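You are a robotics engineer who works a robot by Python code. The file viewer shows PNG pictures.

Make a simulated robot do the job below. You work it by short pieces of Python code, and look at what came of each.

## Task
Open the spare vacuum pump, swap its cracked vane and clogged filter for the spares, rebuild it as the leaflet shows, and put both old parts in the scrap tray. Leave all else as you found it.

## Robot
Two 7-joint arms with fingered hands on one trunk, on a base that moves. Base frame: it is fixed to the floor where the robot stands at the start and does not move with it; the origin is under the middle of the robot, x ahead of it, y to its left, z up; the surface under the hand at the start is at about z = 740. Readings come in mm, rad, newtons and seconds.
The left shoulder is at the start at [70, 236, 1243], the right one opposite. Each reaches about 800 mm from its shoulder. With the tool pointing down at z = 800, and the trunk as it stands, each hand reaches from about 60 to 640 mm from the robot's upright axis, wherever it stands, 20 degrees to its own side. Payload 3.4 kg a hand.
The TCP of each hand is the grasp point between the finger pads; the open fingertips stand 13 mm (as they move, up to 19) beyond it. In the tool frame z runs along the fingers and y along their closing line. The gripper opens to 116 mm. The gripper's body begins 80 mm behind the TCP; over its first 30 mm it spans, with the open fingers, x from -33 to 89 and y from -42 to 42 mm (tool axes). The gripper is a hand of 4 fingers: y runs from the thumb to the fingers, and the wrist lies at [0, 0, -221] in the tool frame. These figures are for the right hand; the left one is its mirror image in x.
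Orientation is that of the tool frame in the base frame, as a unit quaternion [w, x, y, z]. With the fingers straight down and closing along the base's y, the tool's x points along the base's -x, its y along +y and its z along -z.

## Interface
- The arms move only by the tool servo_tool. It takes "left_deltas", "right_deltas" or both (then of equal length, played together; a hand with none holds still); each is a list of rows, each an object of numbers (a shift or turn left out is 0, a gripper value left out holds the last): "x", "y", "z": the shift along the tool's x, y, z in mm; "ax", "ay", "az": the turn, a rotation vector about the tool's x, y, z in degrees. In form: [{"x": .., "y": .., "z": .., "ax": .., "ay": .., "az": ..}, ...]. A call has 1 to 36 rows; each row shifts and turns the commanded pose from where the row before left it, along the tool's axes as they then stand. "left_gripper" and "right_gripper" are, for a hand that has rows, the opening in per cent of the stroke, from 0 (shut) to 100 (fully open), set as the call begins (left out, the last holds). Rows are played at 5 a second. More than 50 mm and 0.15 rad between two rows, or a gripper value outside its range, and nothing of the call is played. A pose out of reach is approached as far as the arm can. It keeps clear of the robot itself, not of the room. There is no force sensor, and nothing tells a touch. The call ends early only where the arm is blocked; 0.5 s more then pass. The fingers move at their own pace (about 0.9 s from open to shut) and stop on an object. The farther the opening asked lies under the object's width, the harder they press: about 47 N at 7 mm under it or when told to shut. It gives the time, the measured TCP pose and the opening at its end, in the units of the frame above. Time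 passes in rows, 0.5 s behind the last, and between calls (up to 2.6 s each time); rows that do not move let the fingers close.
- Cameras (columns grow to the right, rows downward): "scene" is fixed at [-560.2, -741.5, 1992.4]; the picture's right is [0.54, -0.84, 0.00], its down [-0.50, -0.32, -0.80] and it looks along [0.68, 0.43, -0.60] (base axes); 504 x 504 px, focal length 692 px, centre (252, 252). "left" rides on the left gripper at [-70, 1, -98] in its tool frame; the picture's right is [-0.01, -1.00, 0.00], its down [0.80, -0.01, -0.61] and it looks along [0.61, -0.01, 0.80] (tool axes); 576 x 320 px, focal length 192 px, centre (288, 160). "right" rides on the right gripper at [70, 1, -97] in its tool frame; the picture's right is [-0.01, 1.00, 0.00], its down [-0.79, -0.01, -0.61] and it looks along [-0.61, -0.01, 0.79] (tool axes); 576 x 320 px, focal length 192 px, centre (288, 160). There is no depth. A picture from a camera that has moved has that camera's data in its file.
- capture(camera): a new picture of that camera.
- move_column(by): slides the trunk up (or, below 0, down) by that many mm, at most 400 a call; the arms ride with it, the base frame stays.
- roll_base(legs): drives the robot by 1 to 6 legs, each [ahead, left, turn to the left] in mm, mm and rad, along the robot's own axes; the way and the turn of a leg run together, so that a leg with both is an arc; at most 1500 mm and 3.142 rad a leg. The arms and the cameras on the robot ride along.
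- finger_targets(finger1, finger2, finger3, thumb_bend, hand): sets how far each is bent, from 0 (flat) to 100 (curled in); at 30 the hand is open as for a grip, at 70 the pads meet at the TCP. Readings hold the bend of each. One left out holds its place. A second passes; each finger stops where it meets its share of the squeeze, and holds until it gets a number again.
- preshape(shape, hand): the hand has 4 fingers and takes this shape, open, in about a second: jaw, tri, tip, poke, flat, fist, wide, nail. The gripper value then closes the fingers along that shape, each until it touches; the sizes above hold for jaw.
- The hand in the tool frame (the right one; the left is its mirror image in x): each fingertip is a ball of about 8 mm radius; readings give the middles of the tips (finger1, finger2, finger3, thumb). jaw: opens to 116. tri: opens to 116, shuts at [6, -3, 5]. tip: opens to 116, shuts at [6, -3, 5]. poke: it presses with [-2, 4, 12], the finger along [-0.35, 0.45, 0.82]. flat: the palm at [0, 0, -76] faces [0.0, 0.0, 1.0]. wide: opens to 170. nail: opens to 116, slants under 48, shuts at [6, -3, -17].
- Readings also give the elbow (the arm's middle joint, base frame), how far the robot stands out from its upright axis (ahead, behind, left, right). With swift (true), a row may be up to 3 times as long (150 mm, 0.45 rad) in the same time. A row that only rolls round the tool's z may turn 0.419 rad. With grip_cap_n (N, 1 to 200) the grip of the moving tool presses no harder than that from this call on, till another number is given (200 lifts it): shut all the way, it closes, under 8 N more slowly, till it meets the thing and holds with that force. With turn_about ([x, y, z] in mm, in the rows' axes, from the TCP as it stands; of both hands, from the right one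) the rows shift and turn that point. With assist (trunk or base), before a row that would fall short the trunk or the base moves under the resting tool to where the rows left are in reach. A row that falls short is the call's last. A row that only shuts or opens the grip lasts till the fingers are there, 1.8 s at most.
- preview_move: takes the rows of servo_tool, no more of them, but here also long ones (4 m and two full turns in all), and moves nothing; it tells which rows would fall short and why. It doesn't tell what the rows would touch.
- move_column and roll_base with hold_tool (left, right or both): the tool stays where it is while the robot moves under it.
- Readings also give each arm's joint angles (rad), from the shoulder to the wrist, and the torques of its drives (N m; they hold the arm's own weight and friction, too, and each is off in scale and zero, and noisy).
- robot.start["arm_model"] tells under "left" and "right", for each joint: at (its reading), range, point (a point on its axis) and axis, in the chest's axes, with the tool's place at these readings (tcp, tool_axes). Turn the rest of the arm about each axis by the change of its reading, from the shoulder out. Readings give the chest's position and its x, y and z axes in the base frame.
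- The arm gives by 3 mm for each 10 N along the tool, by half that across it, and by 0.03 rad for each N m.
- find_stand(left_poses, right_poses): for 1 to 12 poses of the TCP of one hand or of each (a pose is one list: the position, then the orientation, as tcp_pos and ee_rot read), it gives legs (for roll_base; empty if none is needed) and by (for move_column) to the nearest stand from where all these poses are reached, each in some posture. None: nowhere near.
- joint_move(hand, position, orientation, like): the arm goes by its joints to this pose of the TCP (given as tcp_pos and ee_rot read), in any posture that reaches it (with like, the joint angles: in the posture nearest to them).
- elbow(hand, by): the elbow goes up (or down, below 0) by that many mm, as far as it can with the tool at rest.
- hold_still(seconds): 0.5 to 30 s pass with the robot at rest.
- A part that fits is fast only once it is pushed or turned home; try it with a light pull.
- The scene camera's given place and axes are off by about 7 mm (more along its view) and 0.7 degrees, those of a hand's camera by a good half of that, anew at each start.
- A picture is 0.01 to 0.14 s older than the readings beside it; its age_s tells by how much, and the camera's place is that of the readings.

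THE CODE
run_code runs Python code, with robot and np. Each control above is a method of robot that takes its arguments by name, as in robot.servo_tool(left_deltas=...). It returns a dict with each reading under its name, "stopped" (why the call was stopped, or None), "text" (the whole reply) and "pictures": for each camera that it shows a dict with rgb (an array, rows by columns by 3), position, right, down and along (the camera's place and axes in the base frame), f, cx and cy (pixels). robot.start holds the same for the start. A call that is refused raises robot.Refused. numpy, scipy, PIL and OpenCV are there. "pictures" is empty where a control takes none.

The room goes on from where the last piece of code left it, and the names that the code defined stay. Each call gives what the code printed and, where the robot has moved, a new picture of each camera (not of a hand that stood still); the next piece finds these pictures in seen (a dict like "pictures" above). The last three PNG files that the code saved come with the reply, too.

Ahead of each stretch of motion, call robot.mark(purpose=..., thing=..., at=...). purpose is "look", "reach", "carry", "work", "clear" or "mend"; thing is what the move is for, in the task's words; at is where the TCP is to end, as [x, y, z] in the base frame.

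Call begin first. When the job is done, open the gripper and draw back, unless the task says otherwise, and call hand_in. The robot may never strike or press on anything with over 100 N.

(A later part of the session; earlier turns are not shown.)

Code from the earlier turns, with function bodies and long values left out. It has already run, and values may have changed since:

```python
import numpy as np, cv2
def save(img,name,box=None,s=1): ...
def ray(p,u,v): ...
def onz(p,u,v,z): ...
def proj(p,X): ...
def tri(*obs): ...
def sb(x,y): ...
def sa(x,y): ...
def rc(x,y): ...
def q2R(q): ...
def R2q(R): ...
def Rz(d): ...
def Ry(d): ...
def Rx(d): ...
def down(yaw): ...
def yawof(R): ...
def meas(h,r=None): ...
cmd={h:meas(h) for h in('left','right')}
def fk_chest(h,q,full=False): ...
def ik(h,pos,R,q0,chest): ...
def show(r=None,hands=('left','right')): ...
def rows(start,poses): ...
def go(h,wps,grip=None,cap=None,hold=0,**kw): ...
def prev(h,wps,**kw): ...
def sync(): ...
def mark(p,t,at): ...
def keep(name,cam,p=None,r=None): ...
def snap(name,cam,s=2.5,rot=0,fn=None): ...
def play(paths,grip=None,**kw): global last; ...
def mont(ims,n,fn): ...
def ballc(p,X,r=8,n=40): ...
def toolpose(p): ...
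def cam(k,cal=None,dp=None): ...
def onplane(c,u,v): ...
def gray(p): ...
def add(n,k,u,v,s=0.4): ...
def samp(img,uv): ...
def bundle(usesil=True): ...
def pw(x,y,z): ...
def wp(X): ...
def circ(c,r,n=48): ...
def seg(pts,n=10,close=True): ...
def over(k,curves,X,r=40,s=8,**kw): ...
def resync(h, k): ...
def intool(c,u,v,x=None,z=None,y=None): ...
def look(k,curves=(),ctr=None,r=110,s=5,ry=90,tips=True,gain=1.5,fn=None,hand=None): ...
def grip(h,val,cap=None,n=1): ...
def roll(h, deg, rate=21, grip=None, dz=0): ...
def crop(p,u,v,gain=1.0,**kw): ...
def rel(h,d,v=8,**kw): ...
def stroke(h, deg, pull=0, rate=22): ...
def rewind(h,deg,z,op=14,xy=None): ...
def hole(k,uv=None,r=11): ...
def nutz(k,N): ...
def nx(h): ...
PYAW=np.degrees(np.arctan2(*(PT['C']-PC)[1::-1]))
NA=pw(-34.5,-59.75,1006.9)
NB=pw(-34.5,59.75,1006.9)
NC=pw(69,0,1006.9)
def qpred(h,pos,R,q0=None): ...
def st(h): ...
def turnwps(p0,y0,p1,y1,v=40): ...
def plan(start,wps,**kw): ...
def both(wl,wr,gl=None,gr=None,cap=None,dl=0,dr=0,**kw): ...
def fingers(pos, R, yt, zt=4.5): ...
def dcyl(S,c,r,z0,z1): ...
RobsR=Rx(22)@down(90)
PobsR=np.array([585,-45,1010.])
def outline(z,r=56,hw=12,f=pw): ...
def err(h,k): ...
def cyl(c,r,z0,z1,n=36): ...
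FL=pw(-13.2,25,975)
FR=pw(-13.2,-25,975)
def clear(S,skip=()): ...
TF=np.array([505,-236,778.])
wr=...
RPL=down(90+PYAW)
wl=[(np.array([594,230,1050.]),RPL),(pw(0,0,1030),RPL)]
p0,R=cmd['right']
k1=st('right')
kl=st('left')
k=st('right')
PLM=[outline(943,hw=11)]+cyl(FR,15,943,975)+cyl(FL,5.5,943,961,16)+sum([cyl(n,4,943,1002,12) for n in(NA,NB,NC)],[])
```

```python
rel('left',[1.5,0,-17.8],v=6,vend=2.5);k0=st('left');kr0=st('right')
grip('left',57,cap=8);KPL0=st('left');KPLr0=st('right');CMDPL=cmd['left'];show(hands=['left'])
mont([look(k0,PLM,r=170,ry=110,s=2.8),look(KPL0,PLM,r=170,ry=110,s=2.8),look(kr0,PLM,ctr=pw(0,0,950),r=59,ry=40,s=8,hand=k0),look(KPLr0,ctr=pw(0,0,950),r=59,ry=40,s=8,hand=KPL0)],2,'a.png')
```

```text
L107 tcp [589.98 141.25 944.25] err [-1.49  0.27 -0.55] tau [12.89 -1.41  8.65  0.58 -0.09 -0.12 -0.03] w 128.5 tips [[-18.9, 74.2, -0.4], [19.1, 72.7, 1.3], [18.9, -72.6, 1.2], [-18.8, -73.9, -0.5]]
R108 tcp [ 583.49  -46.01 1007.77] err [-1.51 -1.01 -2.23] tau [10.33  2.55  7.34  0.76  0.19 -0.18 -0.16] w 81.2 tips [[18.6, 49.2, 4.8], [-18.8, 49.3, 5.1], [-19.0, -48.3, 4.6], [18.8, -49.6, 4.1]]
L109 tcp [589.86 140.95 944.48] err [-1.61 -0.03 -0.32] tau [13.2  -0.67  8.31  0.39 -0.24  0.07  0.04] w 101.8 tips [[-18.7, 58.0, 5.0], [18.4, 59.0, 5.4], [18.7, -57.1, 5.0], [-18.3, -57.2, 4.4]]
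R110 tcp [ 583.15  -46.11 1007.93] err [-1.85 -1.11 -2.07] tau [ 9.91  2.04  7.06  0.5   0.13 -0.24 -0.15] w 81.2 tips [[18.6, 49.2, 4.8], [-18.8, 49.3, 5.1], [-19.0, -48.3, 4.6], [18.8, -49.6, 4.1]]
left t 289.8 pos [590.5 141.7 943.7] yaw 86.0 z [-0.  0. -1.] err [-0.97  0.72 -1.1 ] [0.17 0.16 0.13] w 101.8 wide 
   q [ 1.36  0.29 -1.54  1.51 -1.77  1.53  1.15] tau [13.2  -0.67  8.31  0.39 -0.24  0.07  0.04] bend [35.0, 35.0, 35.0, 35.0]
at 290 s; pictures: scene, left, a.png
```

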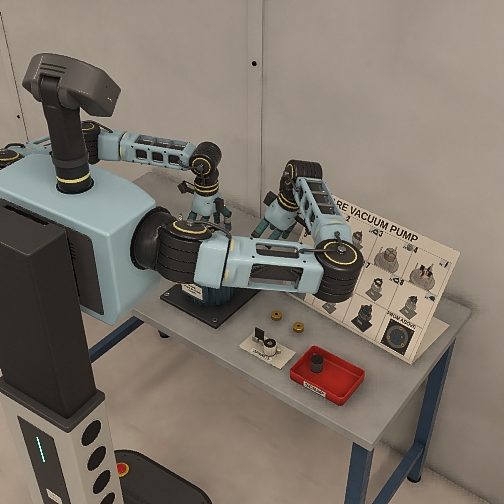

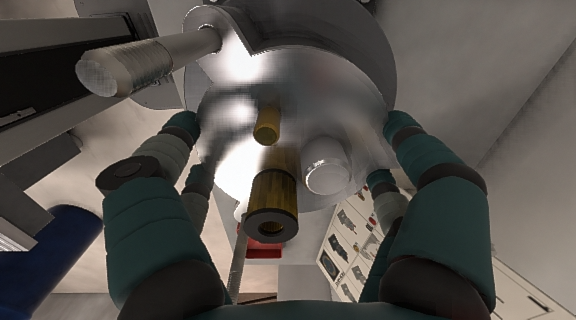

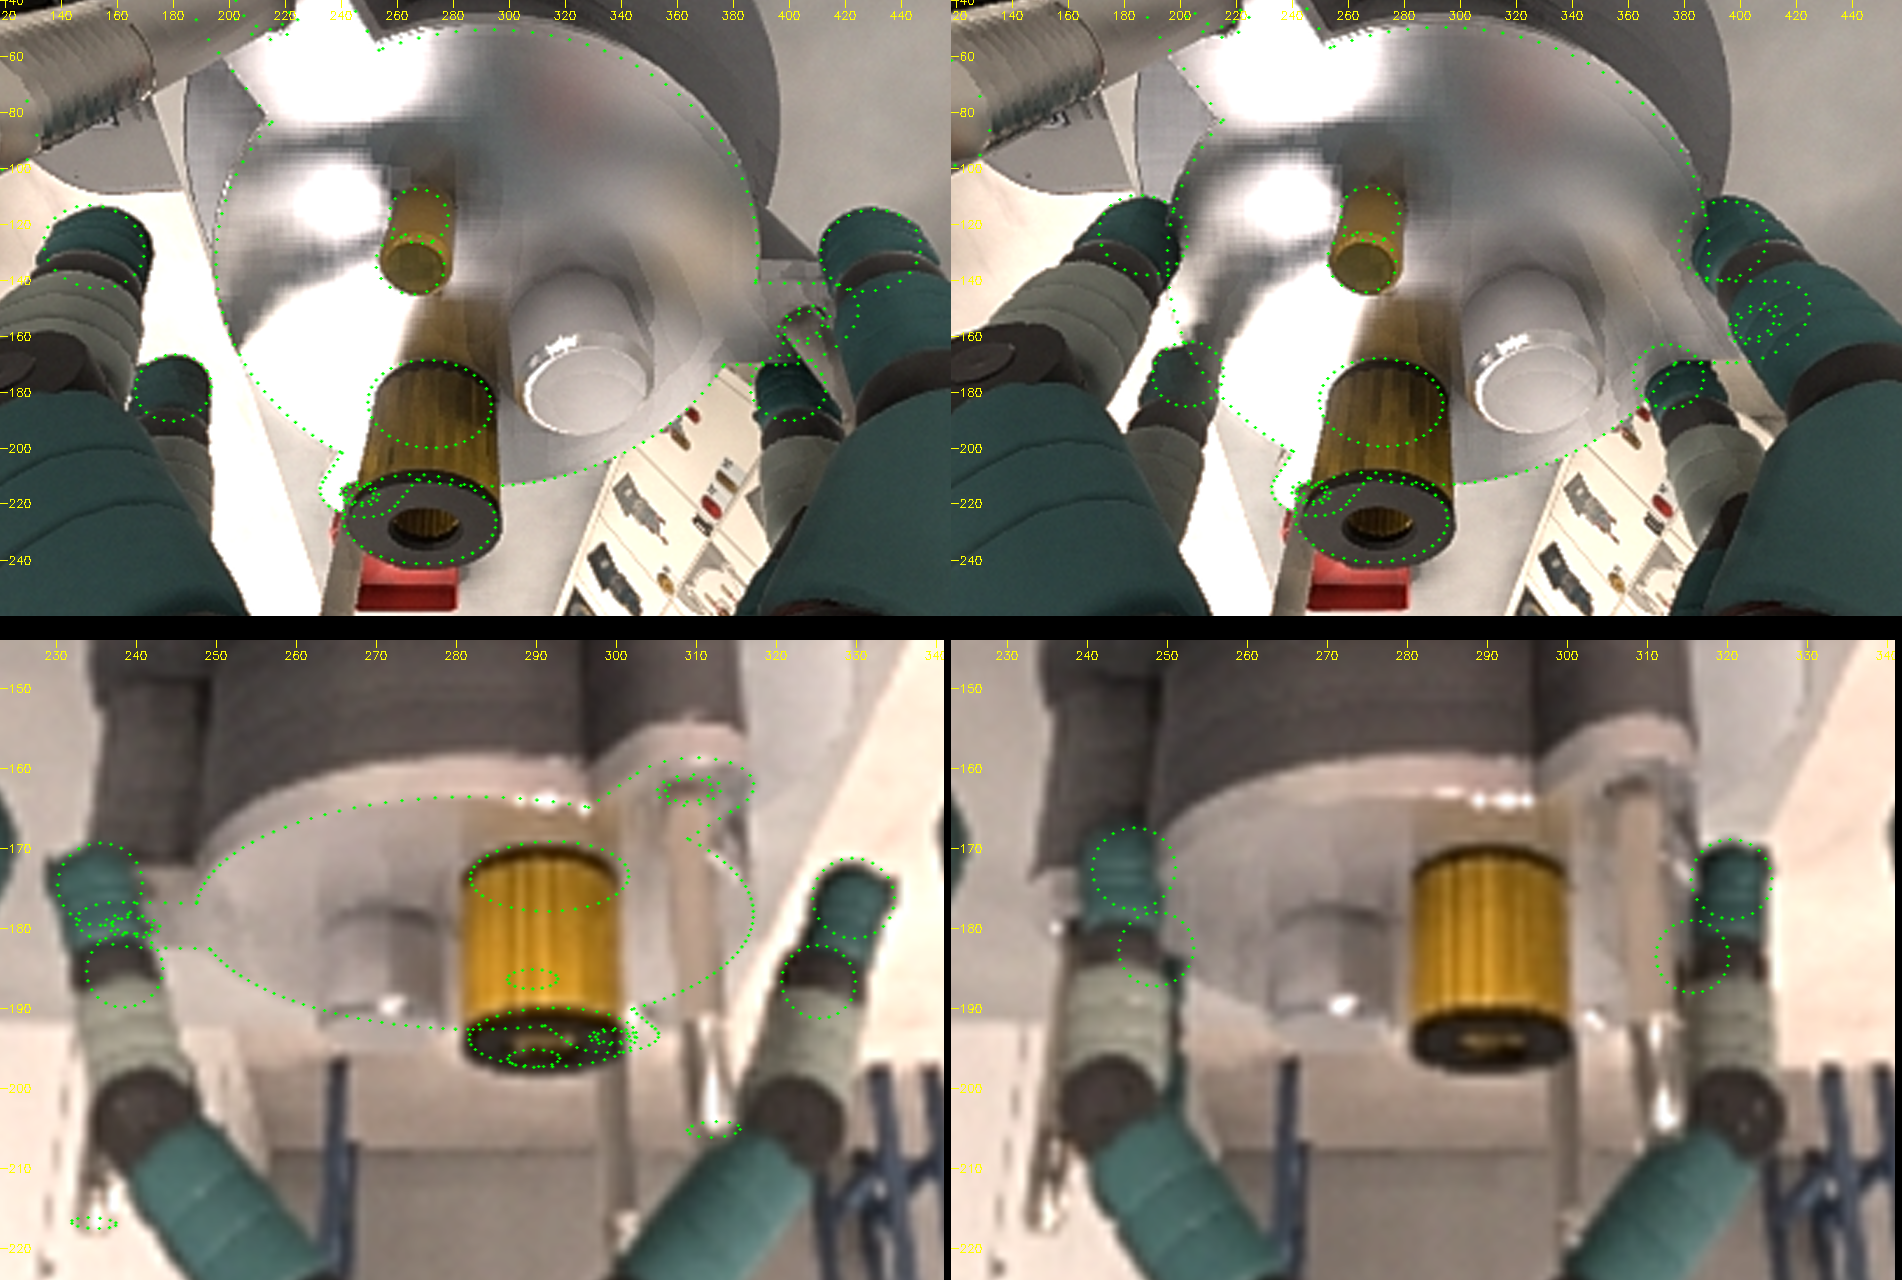

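```python
mark('carry','end plate',cmd['left'][0]+[0,0,80])
rel('left',[0,0,8],v=2.5,vend=2.5);kl=st('left');k=st('right')
mont([look(KPL0,r=170,ry=110,s=2.8,tips=False),look(kl,r=170,ry=110,s=2.8,tips=False),look(KPLr0,ctr=pw(0,0,935),r=59,ry=50,s=8,tips=False),look(k,ctr=pw(0,0,935),r=59,ry=50,s=8,tips=False)],2,'a.png')
```

```text
time: 290.7
left_tcp_pos: [591.8, 140.9, 946.1]
left_ee_rot: [0.002, -0.679, 0.734, 0.0]
left_grip_width: 97.9
left_shape: wide
left_bend: [37.0, 37.0, 37.0, 37.0]
left_fingertips: [[-18.5, 56.3, 5.5], [18.6, 55.7, 4.7], [18.8, -56.4, 6.3], [-18.9, -56.0, 5.7]]
left_joint angles: [1.367, 0.286, -1.545, 1.511, -1.768, 1.527, 1.148]
left_joint torques: [10.93, -1.01, 5.83, 0.23, -0.19, -0.38, 0.24]
left_elbow: [458.7, 417.8, 1187.6]
right_tcp_pos: [584.1, -45.4, 1008.6]
right_ee_rot: [0.135, -0.692, 0.696, 0.136]
right_grip_width: 81.2
right_shape: jaw
right_bend: [42.0, 42.0, 43.0, 43.0]
right_fingertips: [[18.6, 49.2, 4.8], [-18.8, 49.3, 5.1], [-19.0, -48.3, 4.6], [18.8, -49.6, 4.1]]
right_joint angles: [1.211, 1.037, -1.223, 1.881, -1.466, 1.379, 0.798]
right_joint torques: [9.69, 2.76, 6.97, 0.76, 0.15, -0.25, -0.16]
right_elbow: [351.9, -329.3, 1193.4]
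left joints allow a turn about the tool's z of: [4.014, -1.92]
trunk travel left (down, up): [-747.0, 193.0]
robot x, y, heading: [128.6, 126.5, 0.005]
stands out: [539.0, 263.0, 344.0, 530.0]
chest position: [127.3, 128.8, 1241.1]
chest axes: [[1.0, 0.0026, -0.0027], [-0.0026, 1.0, 0.001], [0.0027, -0.001, 1.0]]
stopped in row 2 (left hand): the arm was blocked; the commanded pose is now the measured one
Traceback (most recent call last):
  File "code77", line 3, in <module>
    rel('left',[0,0,8],v=2.5,vend=2.5);kl=st('left');k=st('right')
    ~~~^^^^^^^^^^^^^^^^^^^^^^^^^^^^^^^
  File "code27", line 4, in rel
    def rel(h,d,v=8,**kw): return go(h,[(cmd[h][0]+np.array(d,float),cmd[h][1])],v=v,**kw)
                                  ~~^^^^^^^^^^^^^^^^^^^^^^^^^^^^^^^^^^^^^^^^^^^^^^^^^^^^^^
  File "code4", line 95, in go
    return play({h:p},{h:grip},**({'grip_cap_n':cap} if cap else {}))
  File "code8", line 23, in play
    raise RuntimeError('move stopped: '+str(last['stopped']))
RuntimeError: move stopped: stopped in row 2 (left hand): the arm was blocked; the commanded pose is now the measured one
at 291 s; pictures: scene, left
```

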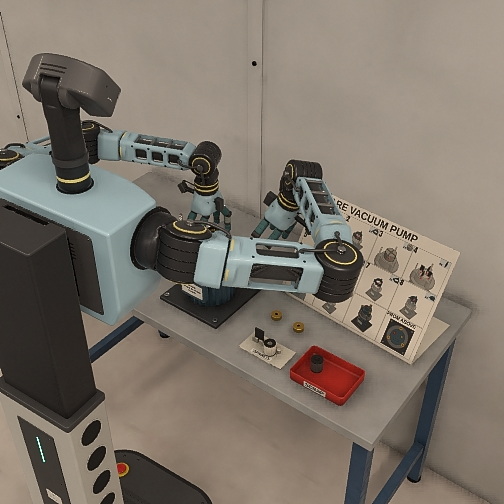

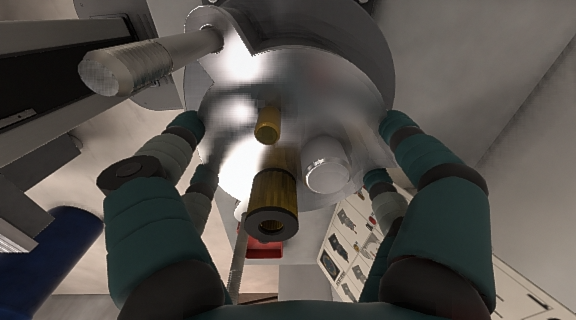

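```python
kl=st('left');k=st('right')
mont([look(KPL0,r=170,ry=110,s=2.8,tips=False),look(kl,r=170,ry=110,s=2.8,tips=False),look(KPLr0,ctr=pw(0,0,935),r=59,ry=50,s=8,tips=False),look(k,ctr=pw(0,0,935),r=59,ry=50,s=8,tips=False)],2,'a.png')
```

```text
L111 tcp [591.03 140.19 946.35] err [-0.77 -0.71  0.25] tau [10.93 -1.01  5.83  0.23 -0.19 -0.38  0.24] w 97.9 tips [[-18.5, 56.3, 5.5], [18.6, 55.7, 4.7], [18.8, -56.4, 6.3], [-18.9, -56.0, 5.7]]
R112 tcp [ 583.3   -46.11 1007.88] err [-1.7  -1.11 -2.12] tau [ 9.69  2.76  6.97  0.76  0.15 -0.25 -0.16] w 81.2 tips [[18.6, 49.2, 4.8], [-18.8, 49.3, 5.1], [-19.0, -48.3, 4.6], [18.8, -49.6, 4.1]]
at 291 s; pictures: a.png
```

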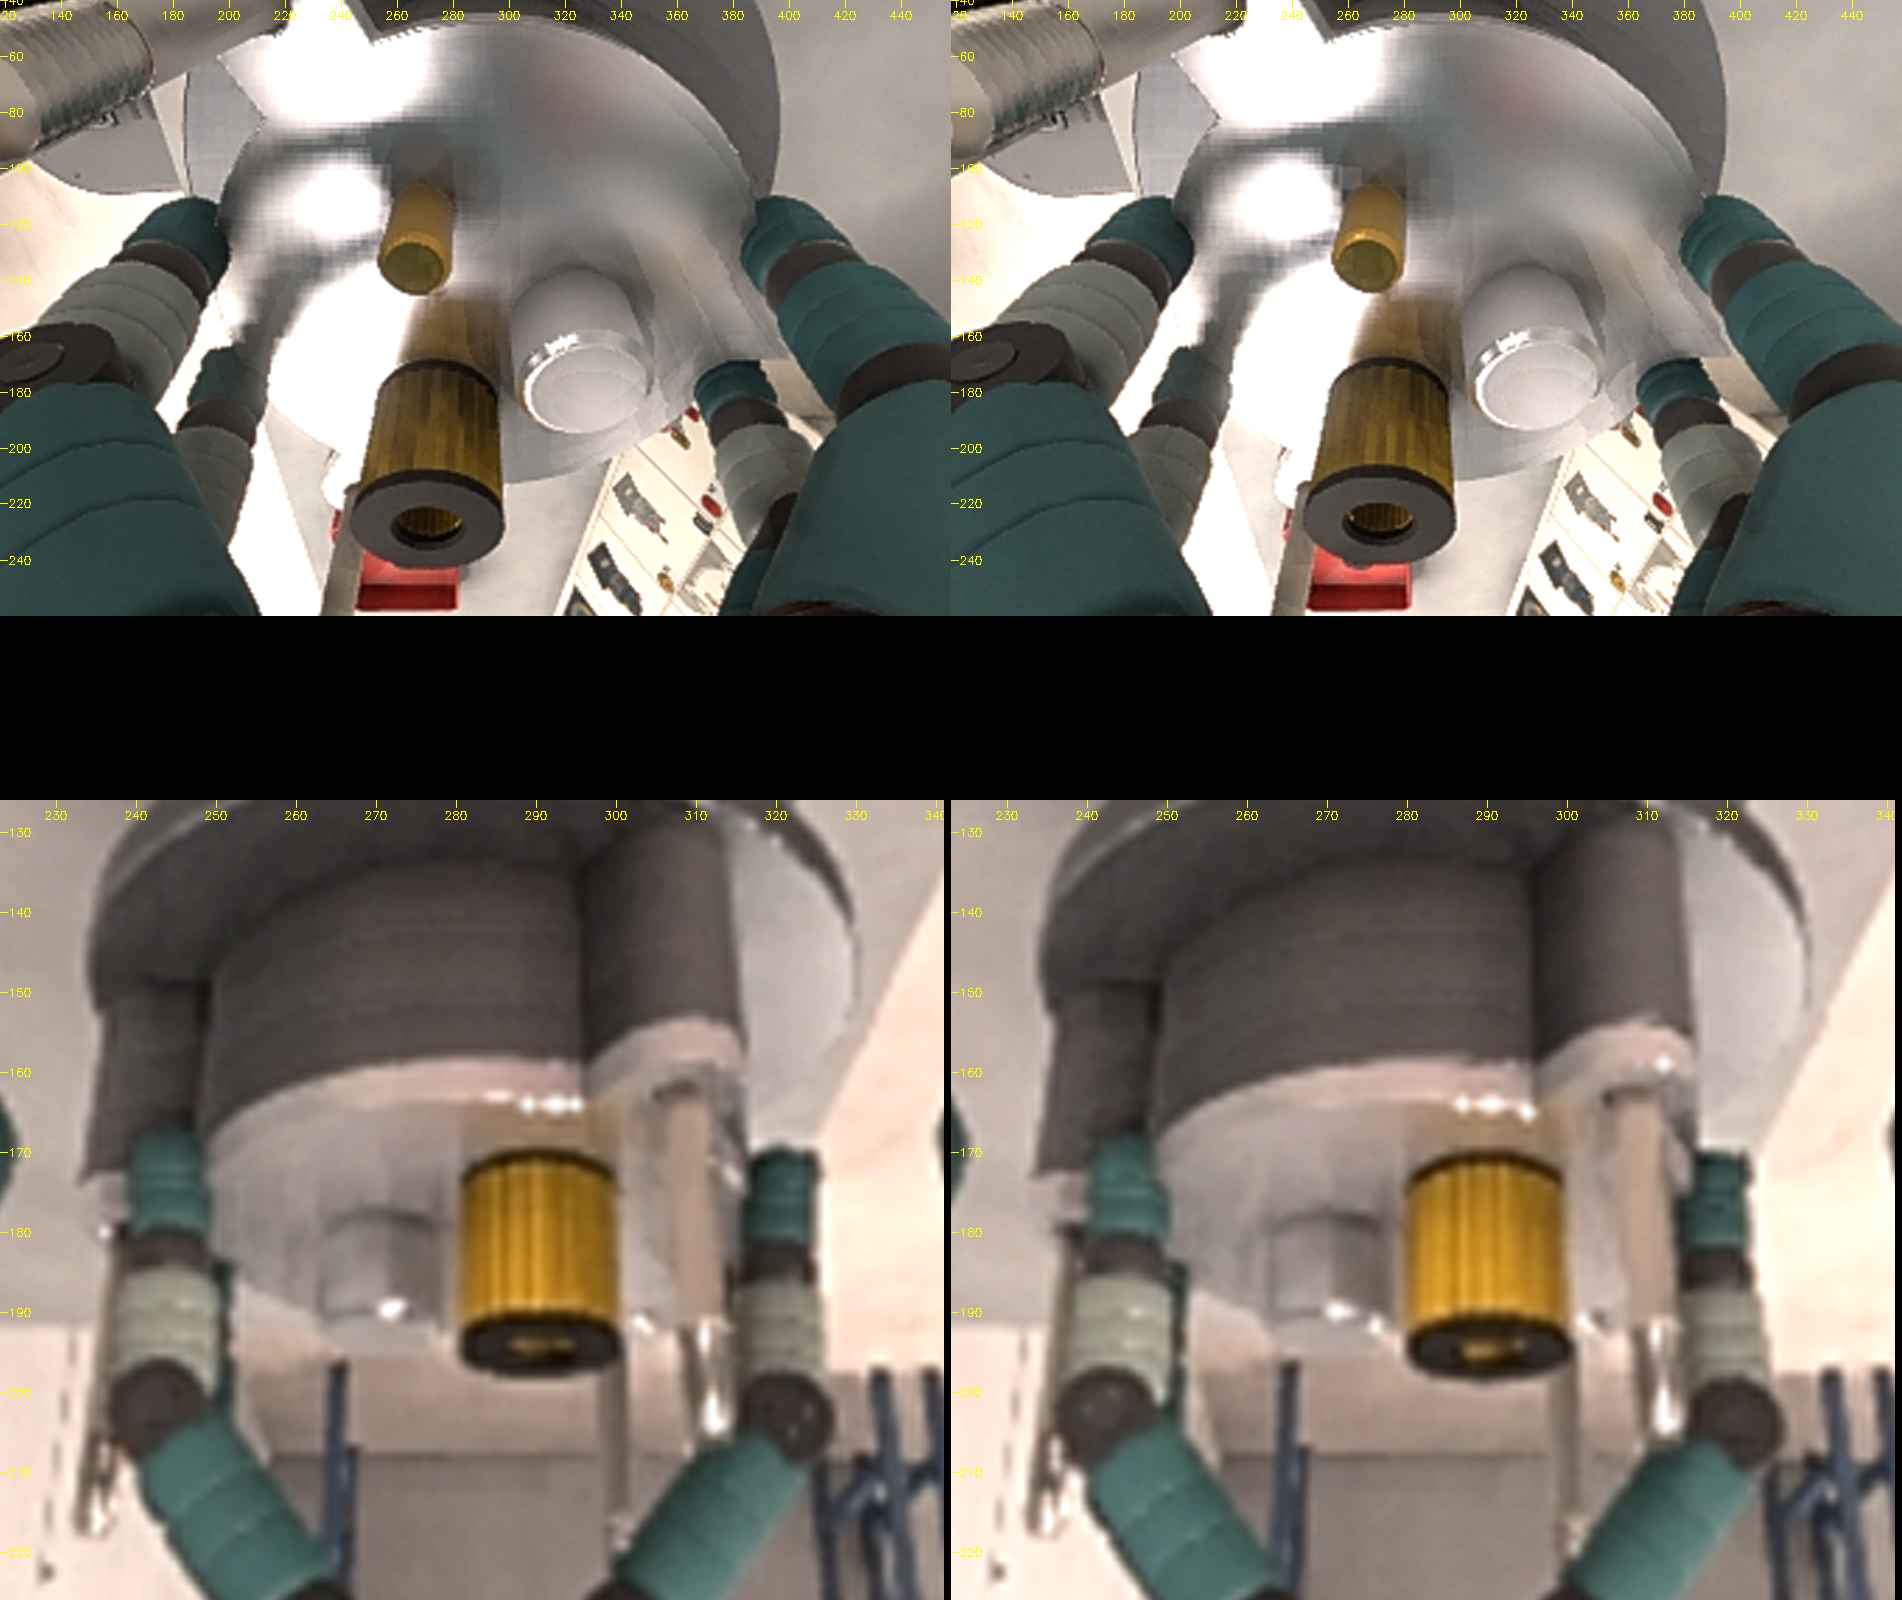

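```python
mark('mend','end plate',cmd['left'][0]+[0,0,8])
cmd['left']=(cam(kl)['tcp'],cam(kl)['R'])
grip('left',61,cap=8);kl=st('left')
rel('left',[0,0,6],v=1.5,vend=1.5);kl=st('left');k=st('right')
mont([look(KPL0,r=170,ry=110,s=2.8,tips=False),look(kl,r=170,ry=110,s=2.8,tips=False),look(KPLr0,ctr=pw(0,0,935),r=59,ry=50,s=8,tips=False),look(k,ctr=pw(0,0,935),r=59,ry=50,s=8,tips=False)],2,'a.png')
```

```text
L113 tcp [591.21 140.34 946.05] err [ 0.18  0.15 -0.3 ] tau [13.1  -0.7   8.8   0.93 -0.04  0.   -0.02] w 103.7 tips [[-19.1, 60.6, 5.7], [19.6, 59.3, 5.0], [19.0, -57.8, 5.2], [-20.8, -60.6, 4.3]]
L114 tcp [590.87 140.75 951.48] err [-0.16  0.56 -0.87] tau [13.68 -0.69  8.75  0.5   0.01  0.18 -0.05] w 103.2 tips [[-19.0, 59.1, 4.6], [19.6, 59.3, 5.0], [19.0, -57.8, 5.2], [-20.8, -60.6, 4.3]]
R115 tcp [ 583.39  -46.11 1007.83] err [-1.61 -1.11 -2.17] tau [10.09  2.17  7.19  0.53  0.18 -0.2  -0.14] w 81.2 tips [[18.6, 49.2, 4.8], [-18.8, 49.3, 5.1], [-19.0, -48.3, 4.6], [18.8, -49.6, 4.1]]
at 293 s; pictures: scene, left, a.png
```

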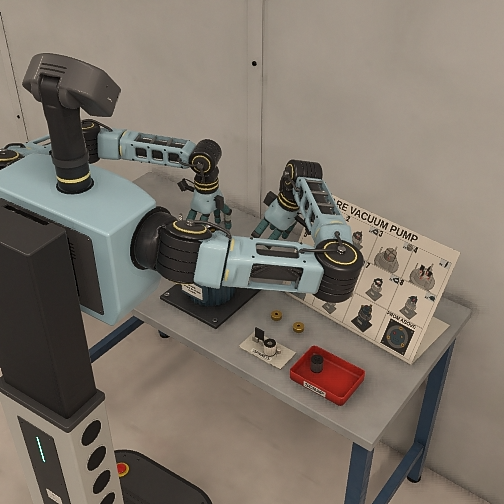

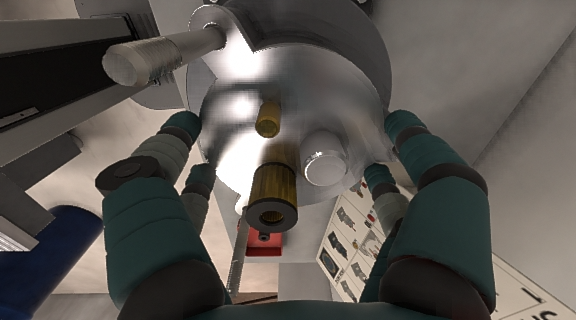

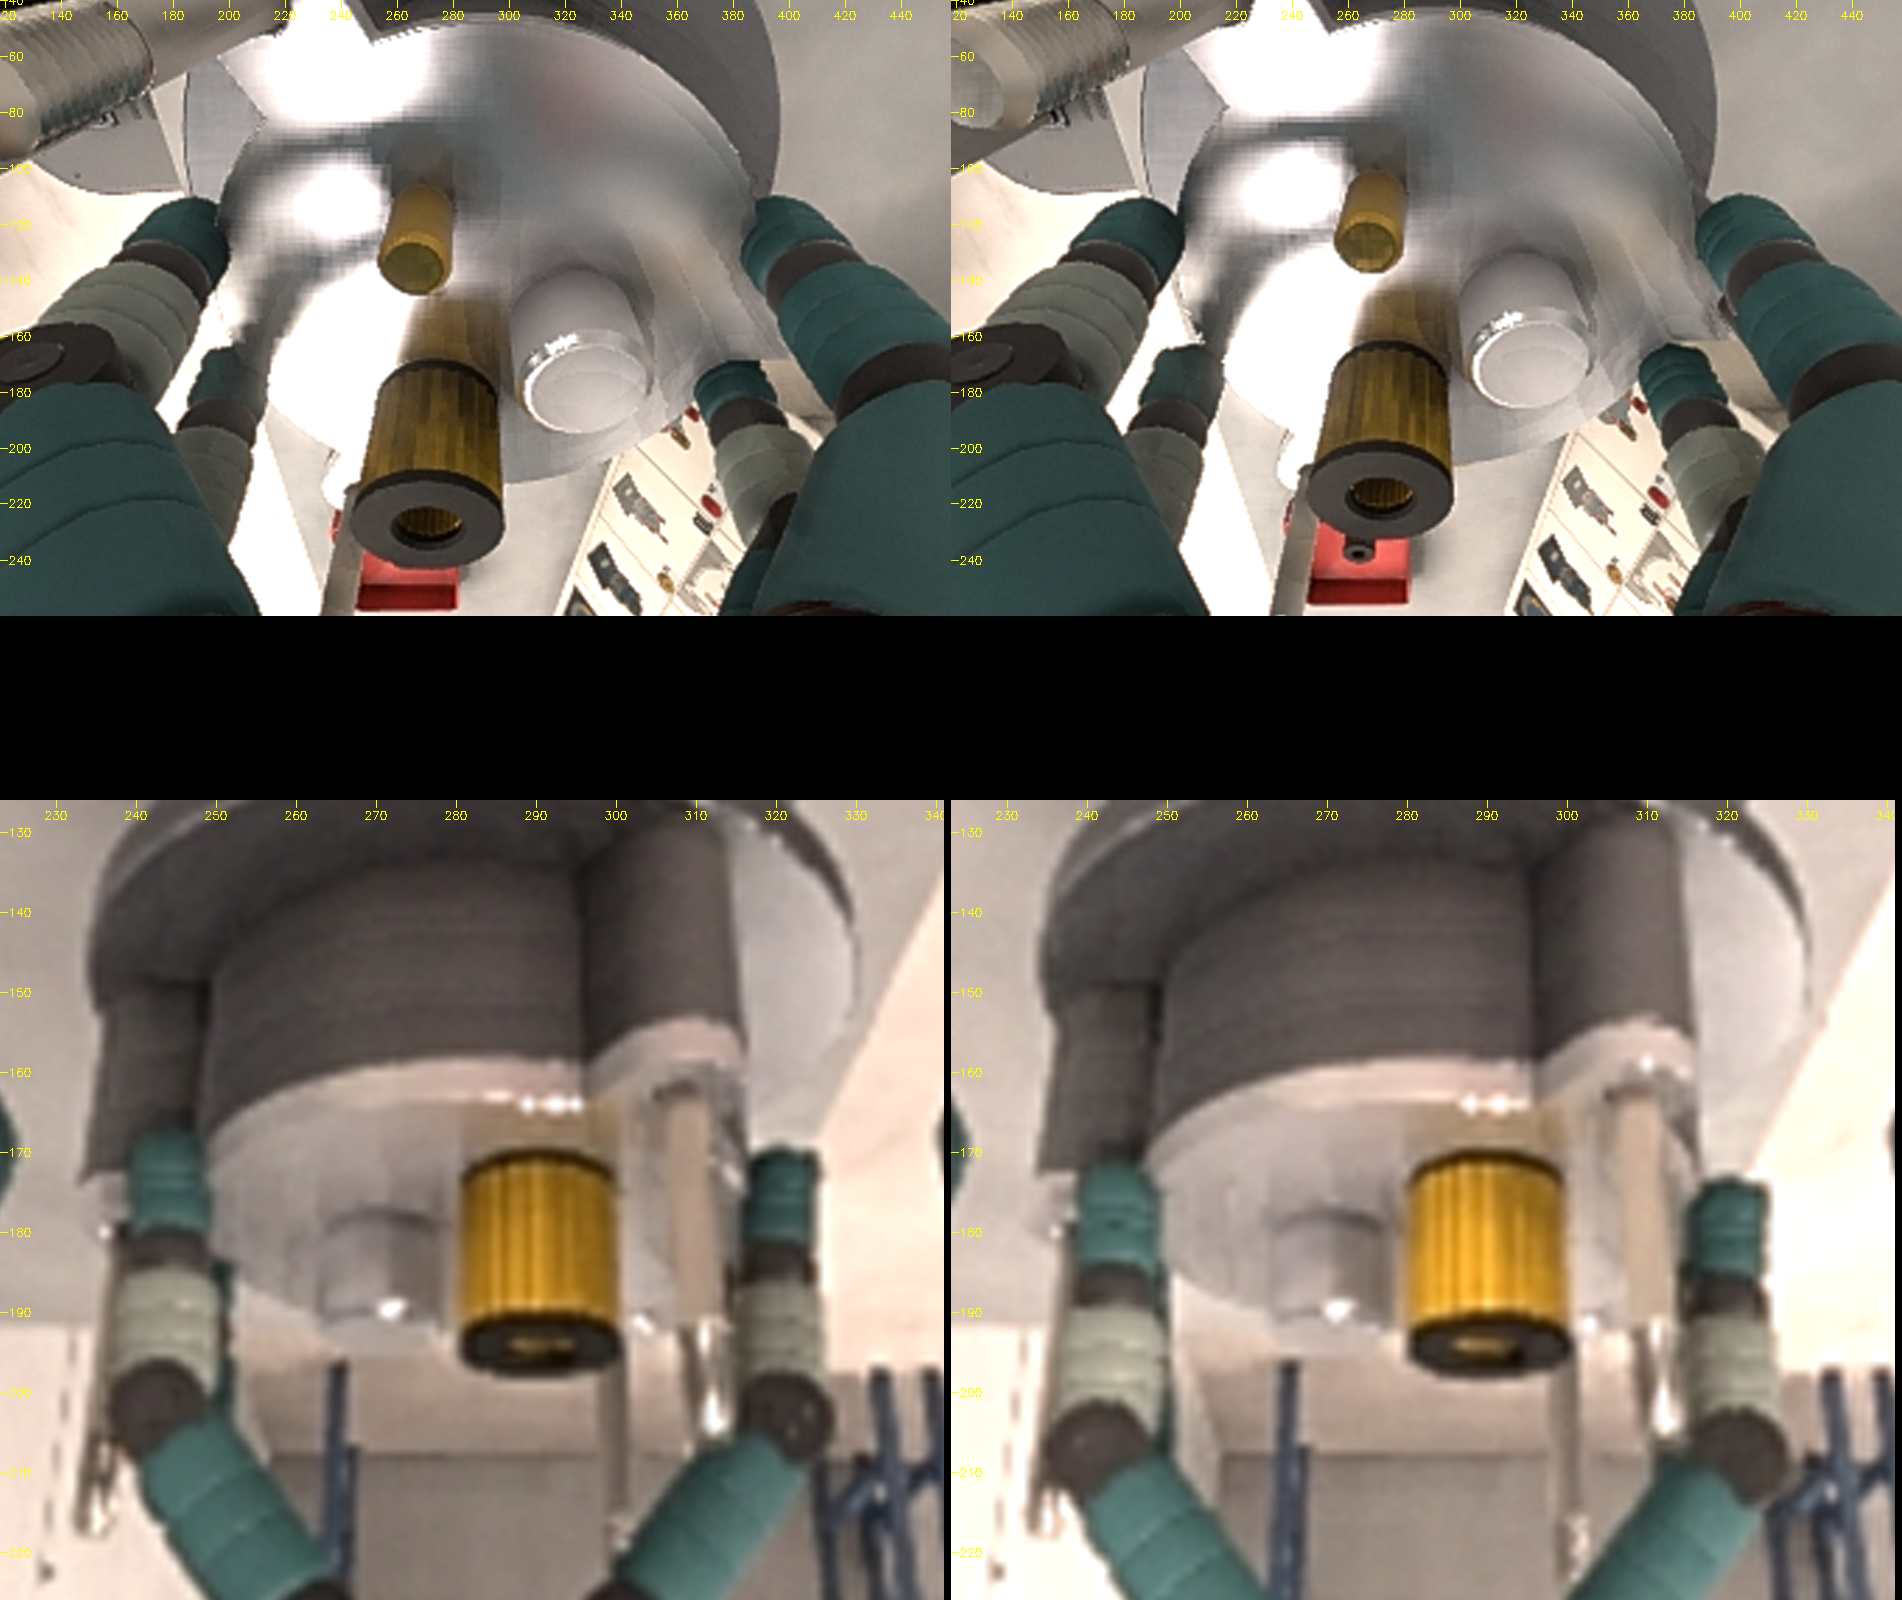

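```python
p0,R=cmd['left']
play({'left':[(p0+[-.3,0,-a],R) for a in(0,0,2,4,6,6.2,6.2)]},{'left':68});kl=st('left')
grip('left',58.4,cap=12);KPL0=st('left');KPLr0=st('right');CMDPL=cmd['left']
mark('carry','end plate',cmd['left'][0]+[0,0,80])
rel('left',[0,0,6],v=1.5,vend=1.5);kl=st('left');k=st('right')
mont([look(KPL0,r=170,ry=110,s=2.8,tips=False),look(kl,r=170,ry=110,s=2.8,tips=False),look(KPLr0,ctr=pw(0,0,935),r=59,ry=50,s=8,tips=False),look(k,ctr=pw(0,0,935),r=59,ry=50,s=8,tips=False)],2,'a.png')
```

```text
L116 tcp [590.88 141.75 945.22] err [ 0.15  1.56 -0.92] tau [12.62 -1.19  8.54  0.63 -0.05 -0.04 -0.04] w 115.9 tips [[-19.3, 66.3, 4.2], [18.6, 65.6, 5.1], [19.0, -65.6, 5.2], [-18.4, -66.3, 5.3]]
L117 tcp [590.69 141.7  945.18] err [-0.04  1.51 -0.97] tau [13.62 -0.38  8.51  0.83 -0.17 -0.06  0.04] w 106.0 tips [[-19.1, 59.7, 4.4], [18.4, 61.2, 5.3], [19.0, -60.1, 4.3], [-18.8, -59.5, 5.7]]
R118 tcp [ 583.49  -45.91 1007.82] err [-1.51 -0.91 -2.18] tau [10.25  2.67  7.24  0.74  0.16 -0.26 -0.15] w 81.2 tips [[18.6, 49.2, 4.8], [-18.8, 49.3, 5.1], [-19.0, -48.3, 4.6], [18.8, -49.6, 4.1]]
time: 296.3
left_tcp_pos: [591.1, 140.0, 944.6]
left_ee_rot: [0.001, -0.679, 0.734, 0.001]
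left_grip_width: 97.1
left_shape: wide
left_bend: [37.0, 37.0, 37.0, 37.0]
left_fingertips: [[-19.2, 55.4, 5.1], [18.9, 55.3, 4.8], [19.2, -56.1, 5.2], [-19.6, -56.0, 4.8]]
left_joint angles: [1.367, 0.288, -1.545, 1.513, -1.768, 1.529, 1.148]
left_joint torques: [10.61, -0.73, 5.15, 0.23, 0.15, 0.36, 0.07]
left_elbow: [457.8, 416.9, 1187.4]
right_tcp_pos: [584.0, -45.4, 1008.6]
right_ee_rot: [0.135, -0.692, 0.696, 0.136]
right_grip_width: 81.2
right_shape: jaw
right_bend: [42.0, 42.0, 43.0, 43.0]
right_fingertips: [[18.6, 49.2, 4.8], [-18.8, 49.3, 5.1], [-19.0, -48.3, 4.6], [18.8, -49.6, 4.1]]
right_joint angles: [1.211, 1.037, -1.223, 1.881, -1.466, 1.379, 0.798]
right_joint torques: [9.93, 2.31, 7.23, 0.63, 0.18, -0.22, -0.18]
right_elbow: [351.9, -329.3, 1193.4]
left joints allow a turn about the tool's z of: [4.014, -1.92]
trunk travel left (down, up): [-747.0, 193.0]
robot x, y, heading: [128.6, 126.5, 0.005]
stands out: [538.0, 263.0, 345.0, 530.0]
chest position: [126.7, 129.4, 1238.7]
chest axes: [[1.0, 0.0026, -0.0026], [-0.0026, 1.0, 0.001], [0.0026, -0.001, 1.0]]
stopped in row 2 (left hand): the arm was blocked; the commanded pose is now the measured one
Traceback (most recent call last):
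  File "code80", line 6, in <module>
    rel('left',[0,0,6],v=1.5,vend=1.5);kl=st('left');k=st('right')
    ~~~^^^^^^^^^^^^^^^^^^^^^^^^^^^^^^^
  File "code27", line 4, in rel
    def rel(h,d,v=8,**kw): return go(h,[(cmd[h][0]+np.array(d,float),cmd[h][1])],v=v,**kw)
                                  ~~^^^^^^^^^^^^^^^^^^^^^^^^^^^^^^^^^^^^^^^^^^^^^^^^^^^^^^
  File "code4", line 95, in go
    return play({h:p},{h:grip},**({'grip_cap_n':cap} if cap else {}))
  File "code8", line 23, in play
    raise RuntimeError('move stopped: '+str(last['stopped']))
RuntimeError: move stopped: stopped in row 2 (left hand): the arm was blocked; the commanded pose is now the measured one
at 296 s; pictures: scene, left
```

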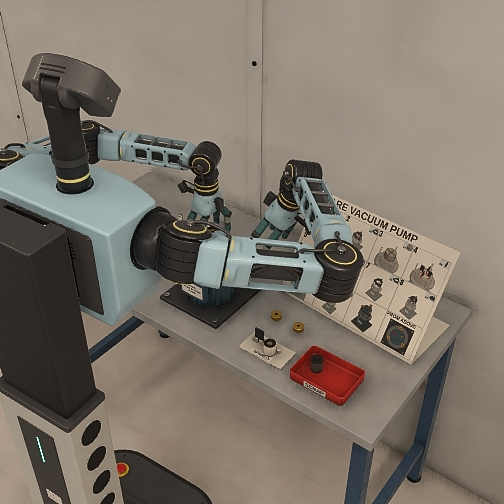

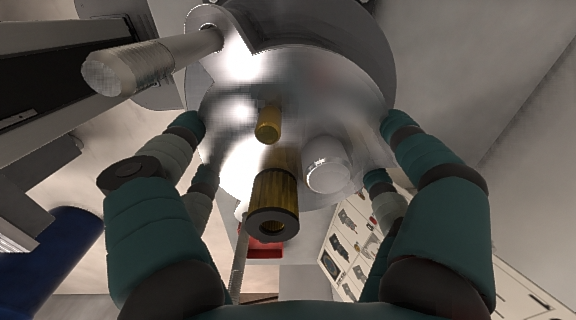

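```python
mark('mend','end plate',[590.6,140.8,947.2])
sync();p0,R=cmd['left']
play({'left':[(p0,R)]},{'left':67});kl=st('left')
e_=err('left',kl);p1=np.array([590.6,140.9,947.2])-e_*.7
play({'left':[(p0+(p1-p0)*a,R) for a in(.5,1)]});kl=st('left')
grip('left',57,cap=7);st('left')
last=robot.hold_still(seconds=0.8);KPL0=st('left');KPLr0=st('right');CMDPL=cmd['left'];print(last['stopped'])
mont([look(KPL0,PLM,r=170,ry=110,s=2.8),look(KPLr0,[outline(z,hw=11) for z in(935,943)],ctr=pw(0,0,940),r=59,ry=38,s=8,hand=KPL0)],2,'a.png')
```

```text
L119 tcp [589.9  140.59 946.76] err [-1.2   0.59  2.16] tau [13.16 -0.91  8.57  0.84  0.06 -0.05 -0.02] w 114.8 tips [[-18.7, 64.1, 5.2], [18.4, 66.1, 5.2], [19.1, -65.4, 4.6], [-19.3, -65.4, 5.4]]
L120 tcp [590.91 141.65 947.05] err [-0.54  1.16  1.36] tau [13.98 -0.7   8.86  1.06  0.04  0.2  -0.02] w 114.9 tips [[-18.7, 64.1, 5.2], [18.4, 66.1, 5.2], [19.1, -65.4, 4.6], [-19.3, -65.4, 5.4]]
L121 tcp [590.81 141.76 947.44] err [-0.64  1.27  1.75] tau [13.1  -0.21  8.39  0.71 -0.03  0.06  0.  ] w 101.7 tips [[-19.5, 58.8, 5.4], [19.1, 59.1, 5.0], [18.9, -59.1, 4.8], [-18.5, -57.7, 5.6]]
L122 tcp [590.95 141.65 947.44] err [-0.49  1.16  1.75] tau [12.55 -0.27  8.    0.3  -0.39 -0.19  0.02] w 101.8 tips [[-19.5, 58.8, 5.4], [18.0, 58.1, 6.0], [20.4, -58.1, 5.0], [-19.0, -57.1, 4.9]]
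R123 tcp [ 583.2   -45.91 1007.87] err [-0.8  -0.51 -0.73] tau [10.17  2.25  7.18  0.68  0.16 -0.2  -0.15] w 81.2 tips [[18.6, 49.2, 4.8], [-18.8, 49.3, 5.1], [-19.0, -48.3, 4.6], [18.8, -49.6, 4.1]]
None
at 300 s; pictures: scene, left, a.png
```

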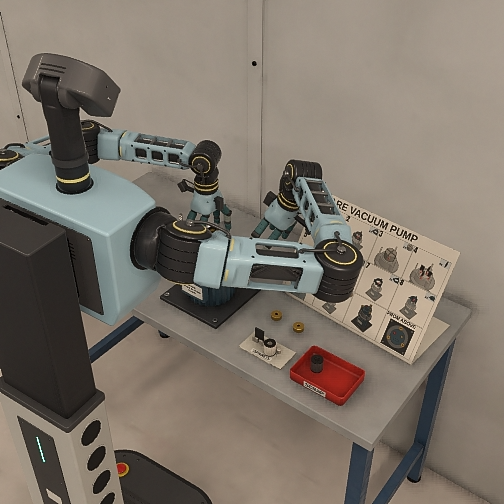

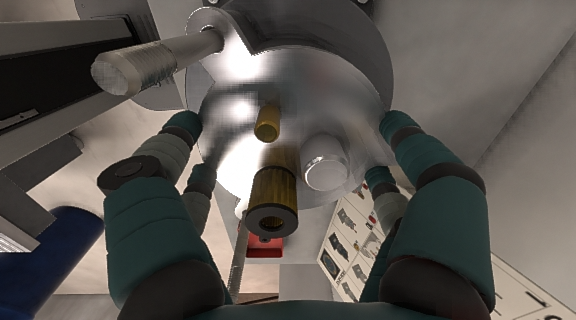

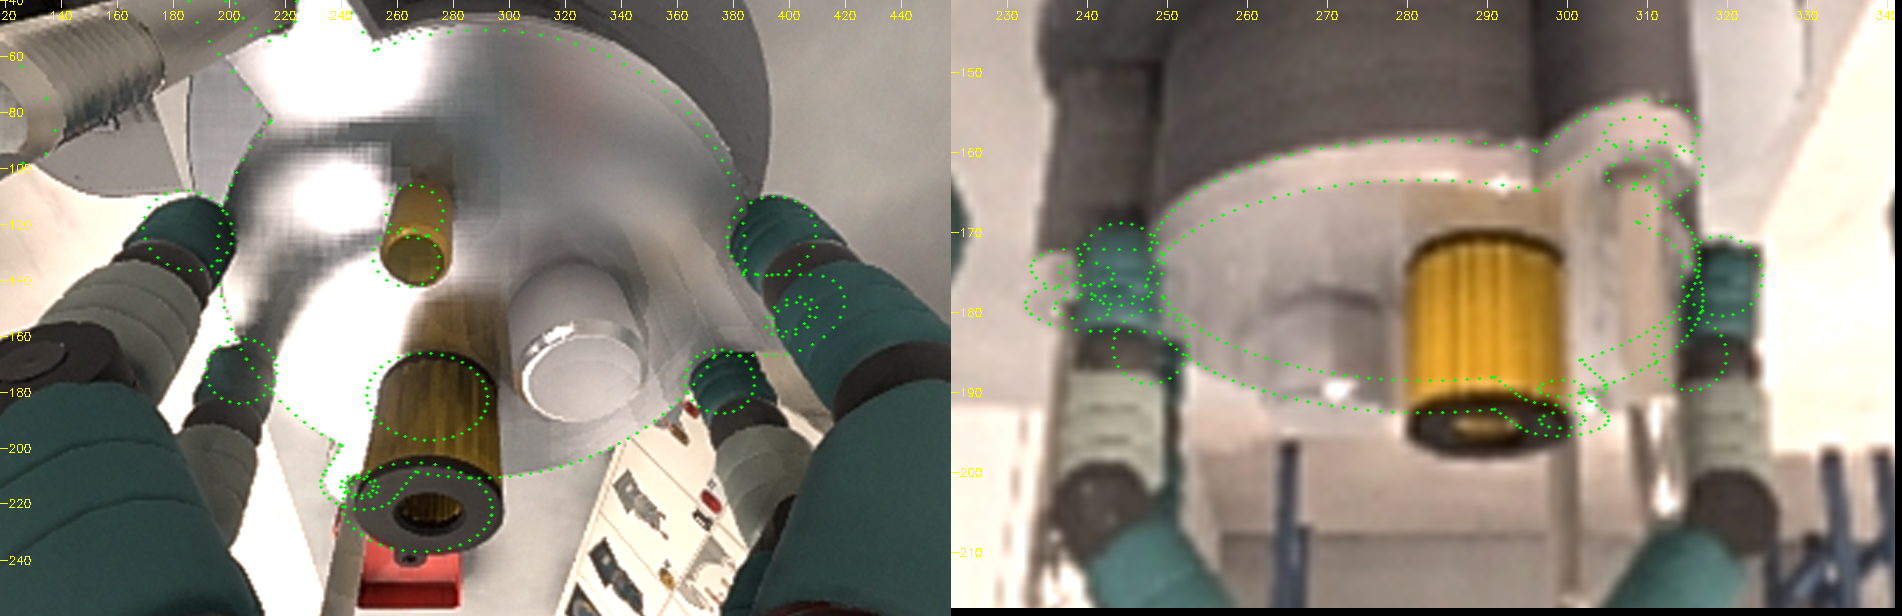

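```python
mark('carry','end plate',cmd['left'][0]+[0,0,80])
rel('left',[0,0,6],v=2.5,vend=2.5);kl=st('left');k=st('right')
mont([look(KPL0,r=170,ry=110,s=2.8,tips=False),look(kl,r=170,ry=110,s=2.8,tips=False),look(KPLr0,ctr=pw(0,0,935),r=59,ry=50,s=8,tips=False),look(k,ctr=pw(0,0,935),r=59,ry=50,s=8,tips=False)],2,'a.png')
```

```text
L124 tcp [591.86 141.41 951.74] err [0.42 0.93 0.05] tau [15.55  0.09 10.2   0.58 -0.44  0.29  0.03] w 100.3 tips [[-18.7, 56.5, 4.7], [18.7, 57.1, 5.9], [18.4, -55.7, 5.4], [-19.0, -55.0, 5.0]]
R125 tcp [ 583.55  -46.43 1008.17] err [-0.45 -1.03 -0.43] tau [10.23  2.77  7.21  0.6   0.2  -0.21 -0.15] w 81.2 tips [[18.6, 49.2, 4.8], [-18.8, 49.3, 5.1], [-19.0, -48.3, 4.6], [18.8, -49.6, 4.1]]
at 301 s; pictures: scene, left, a.png
```

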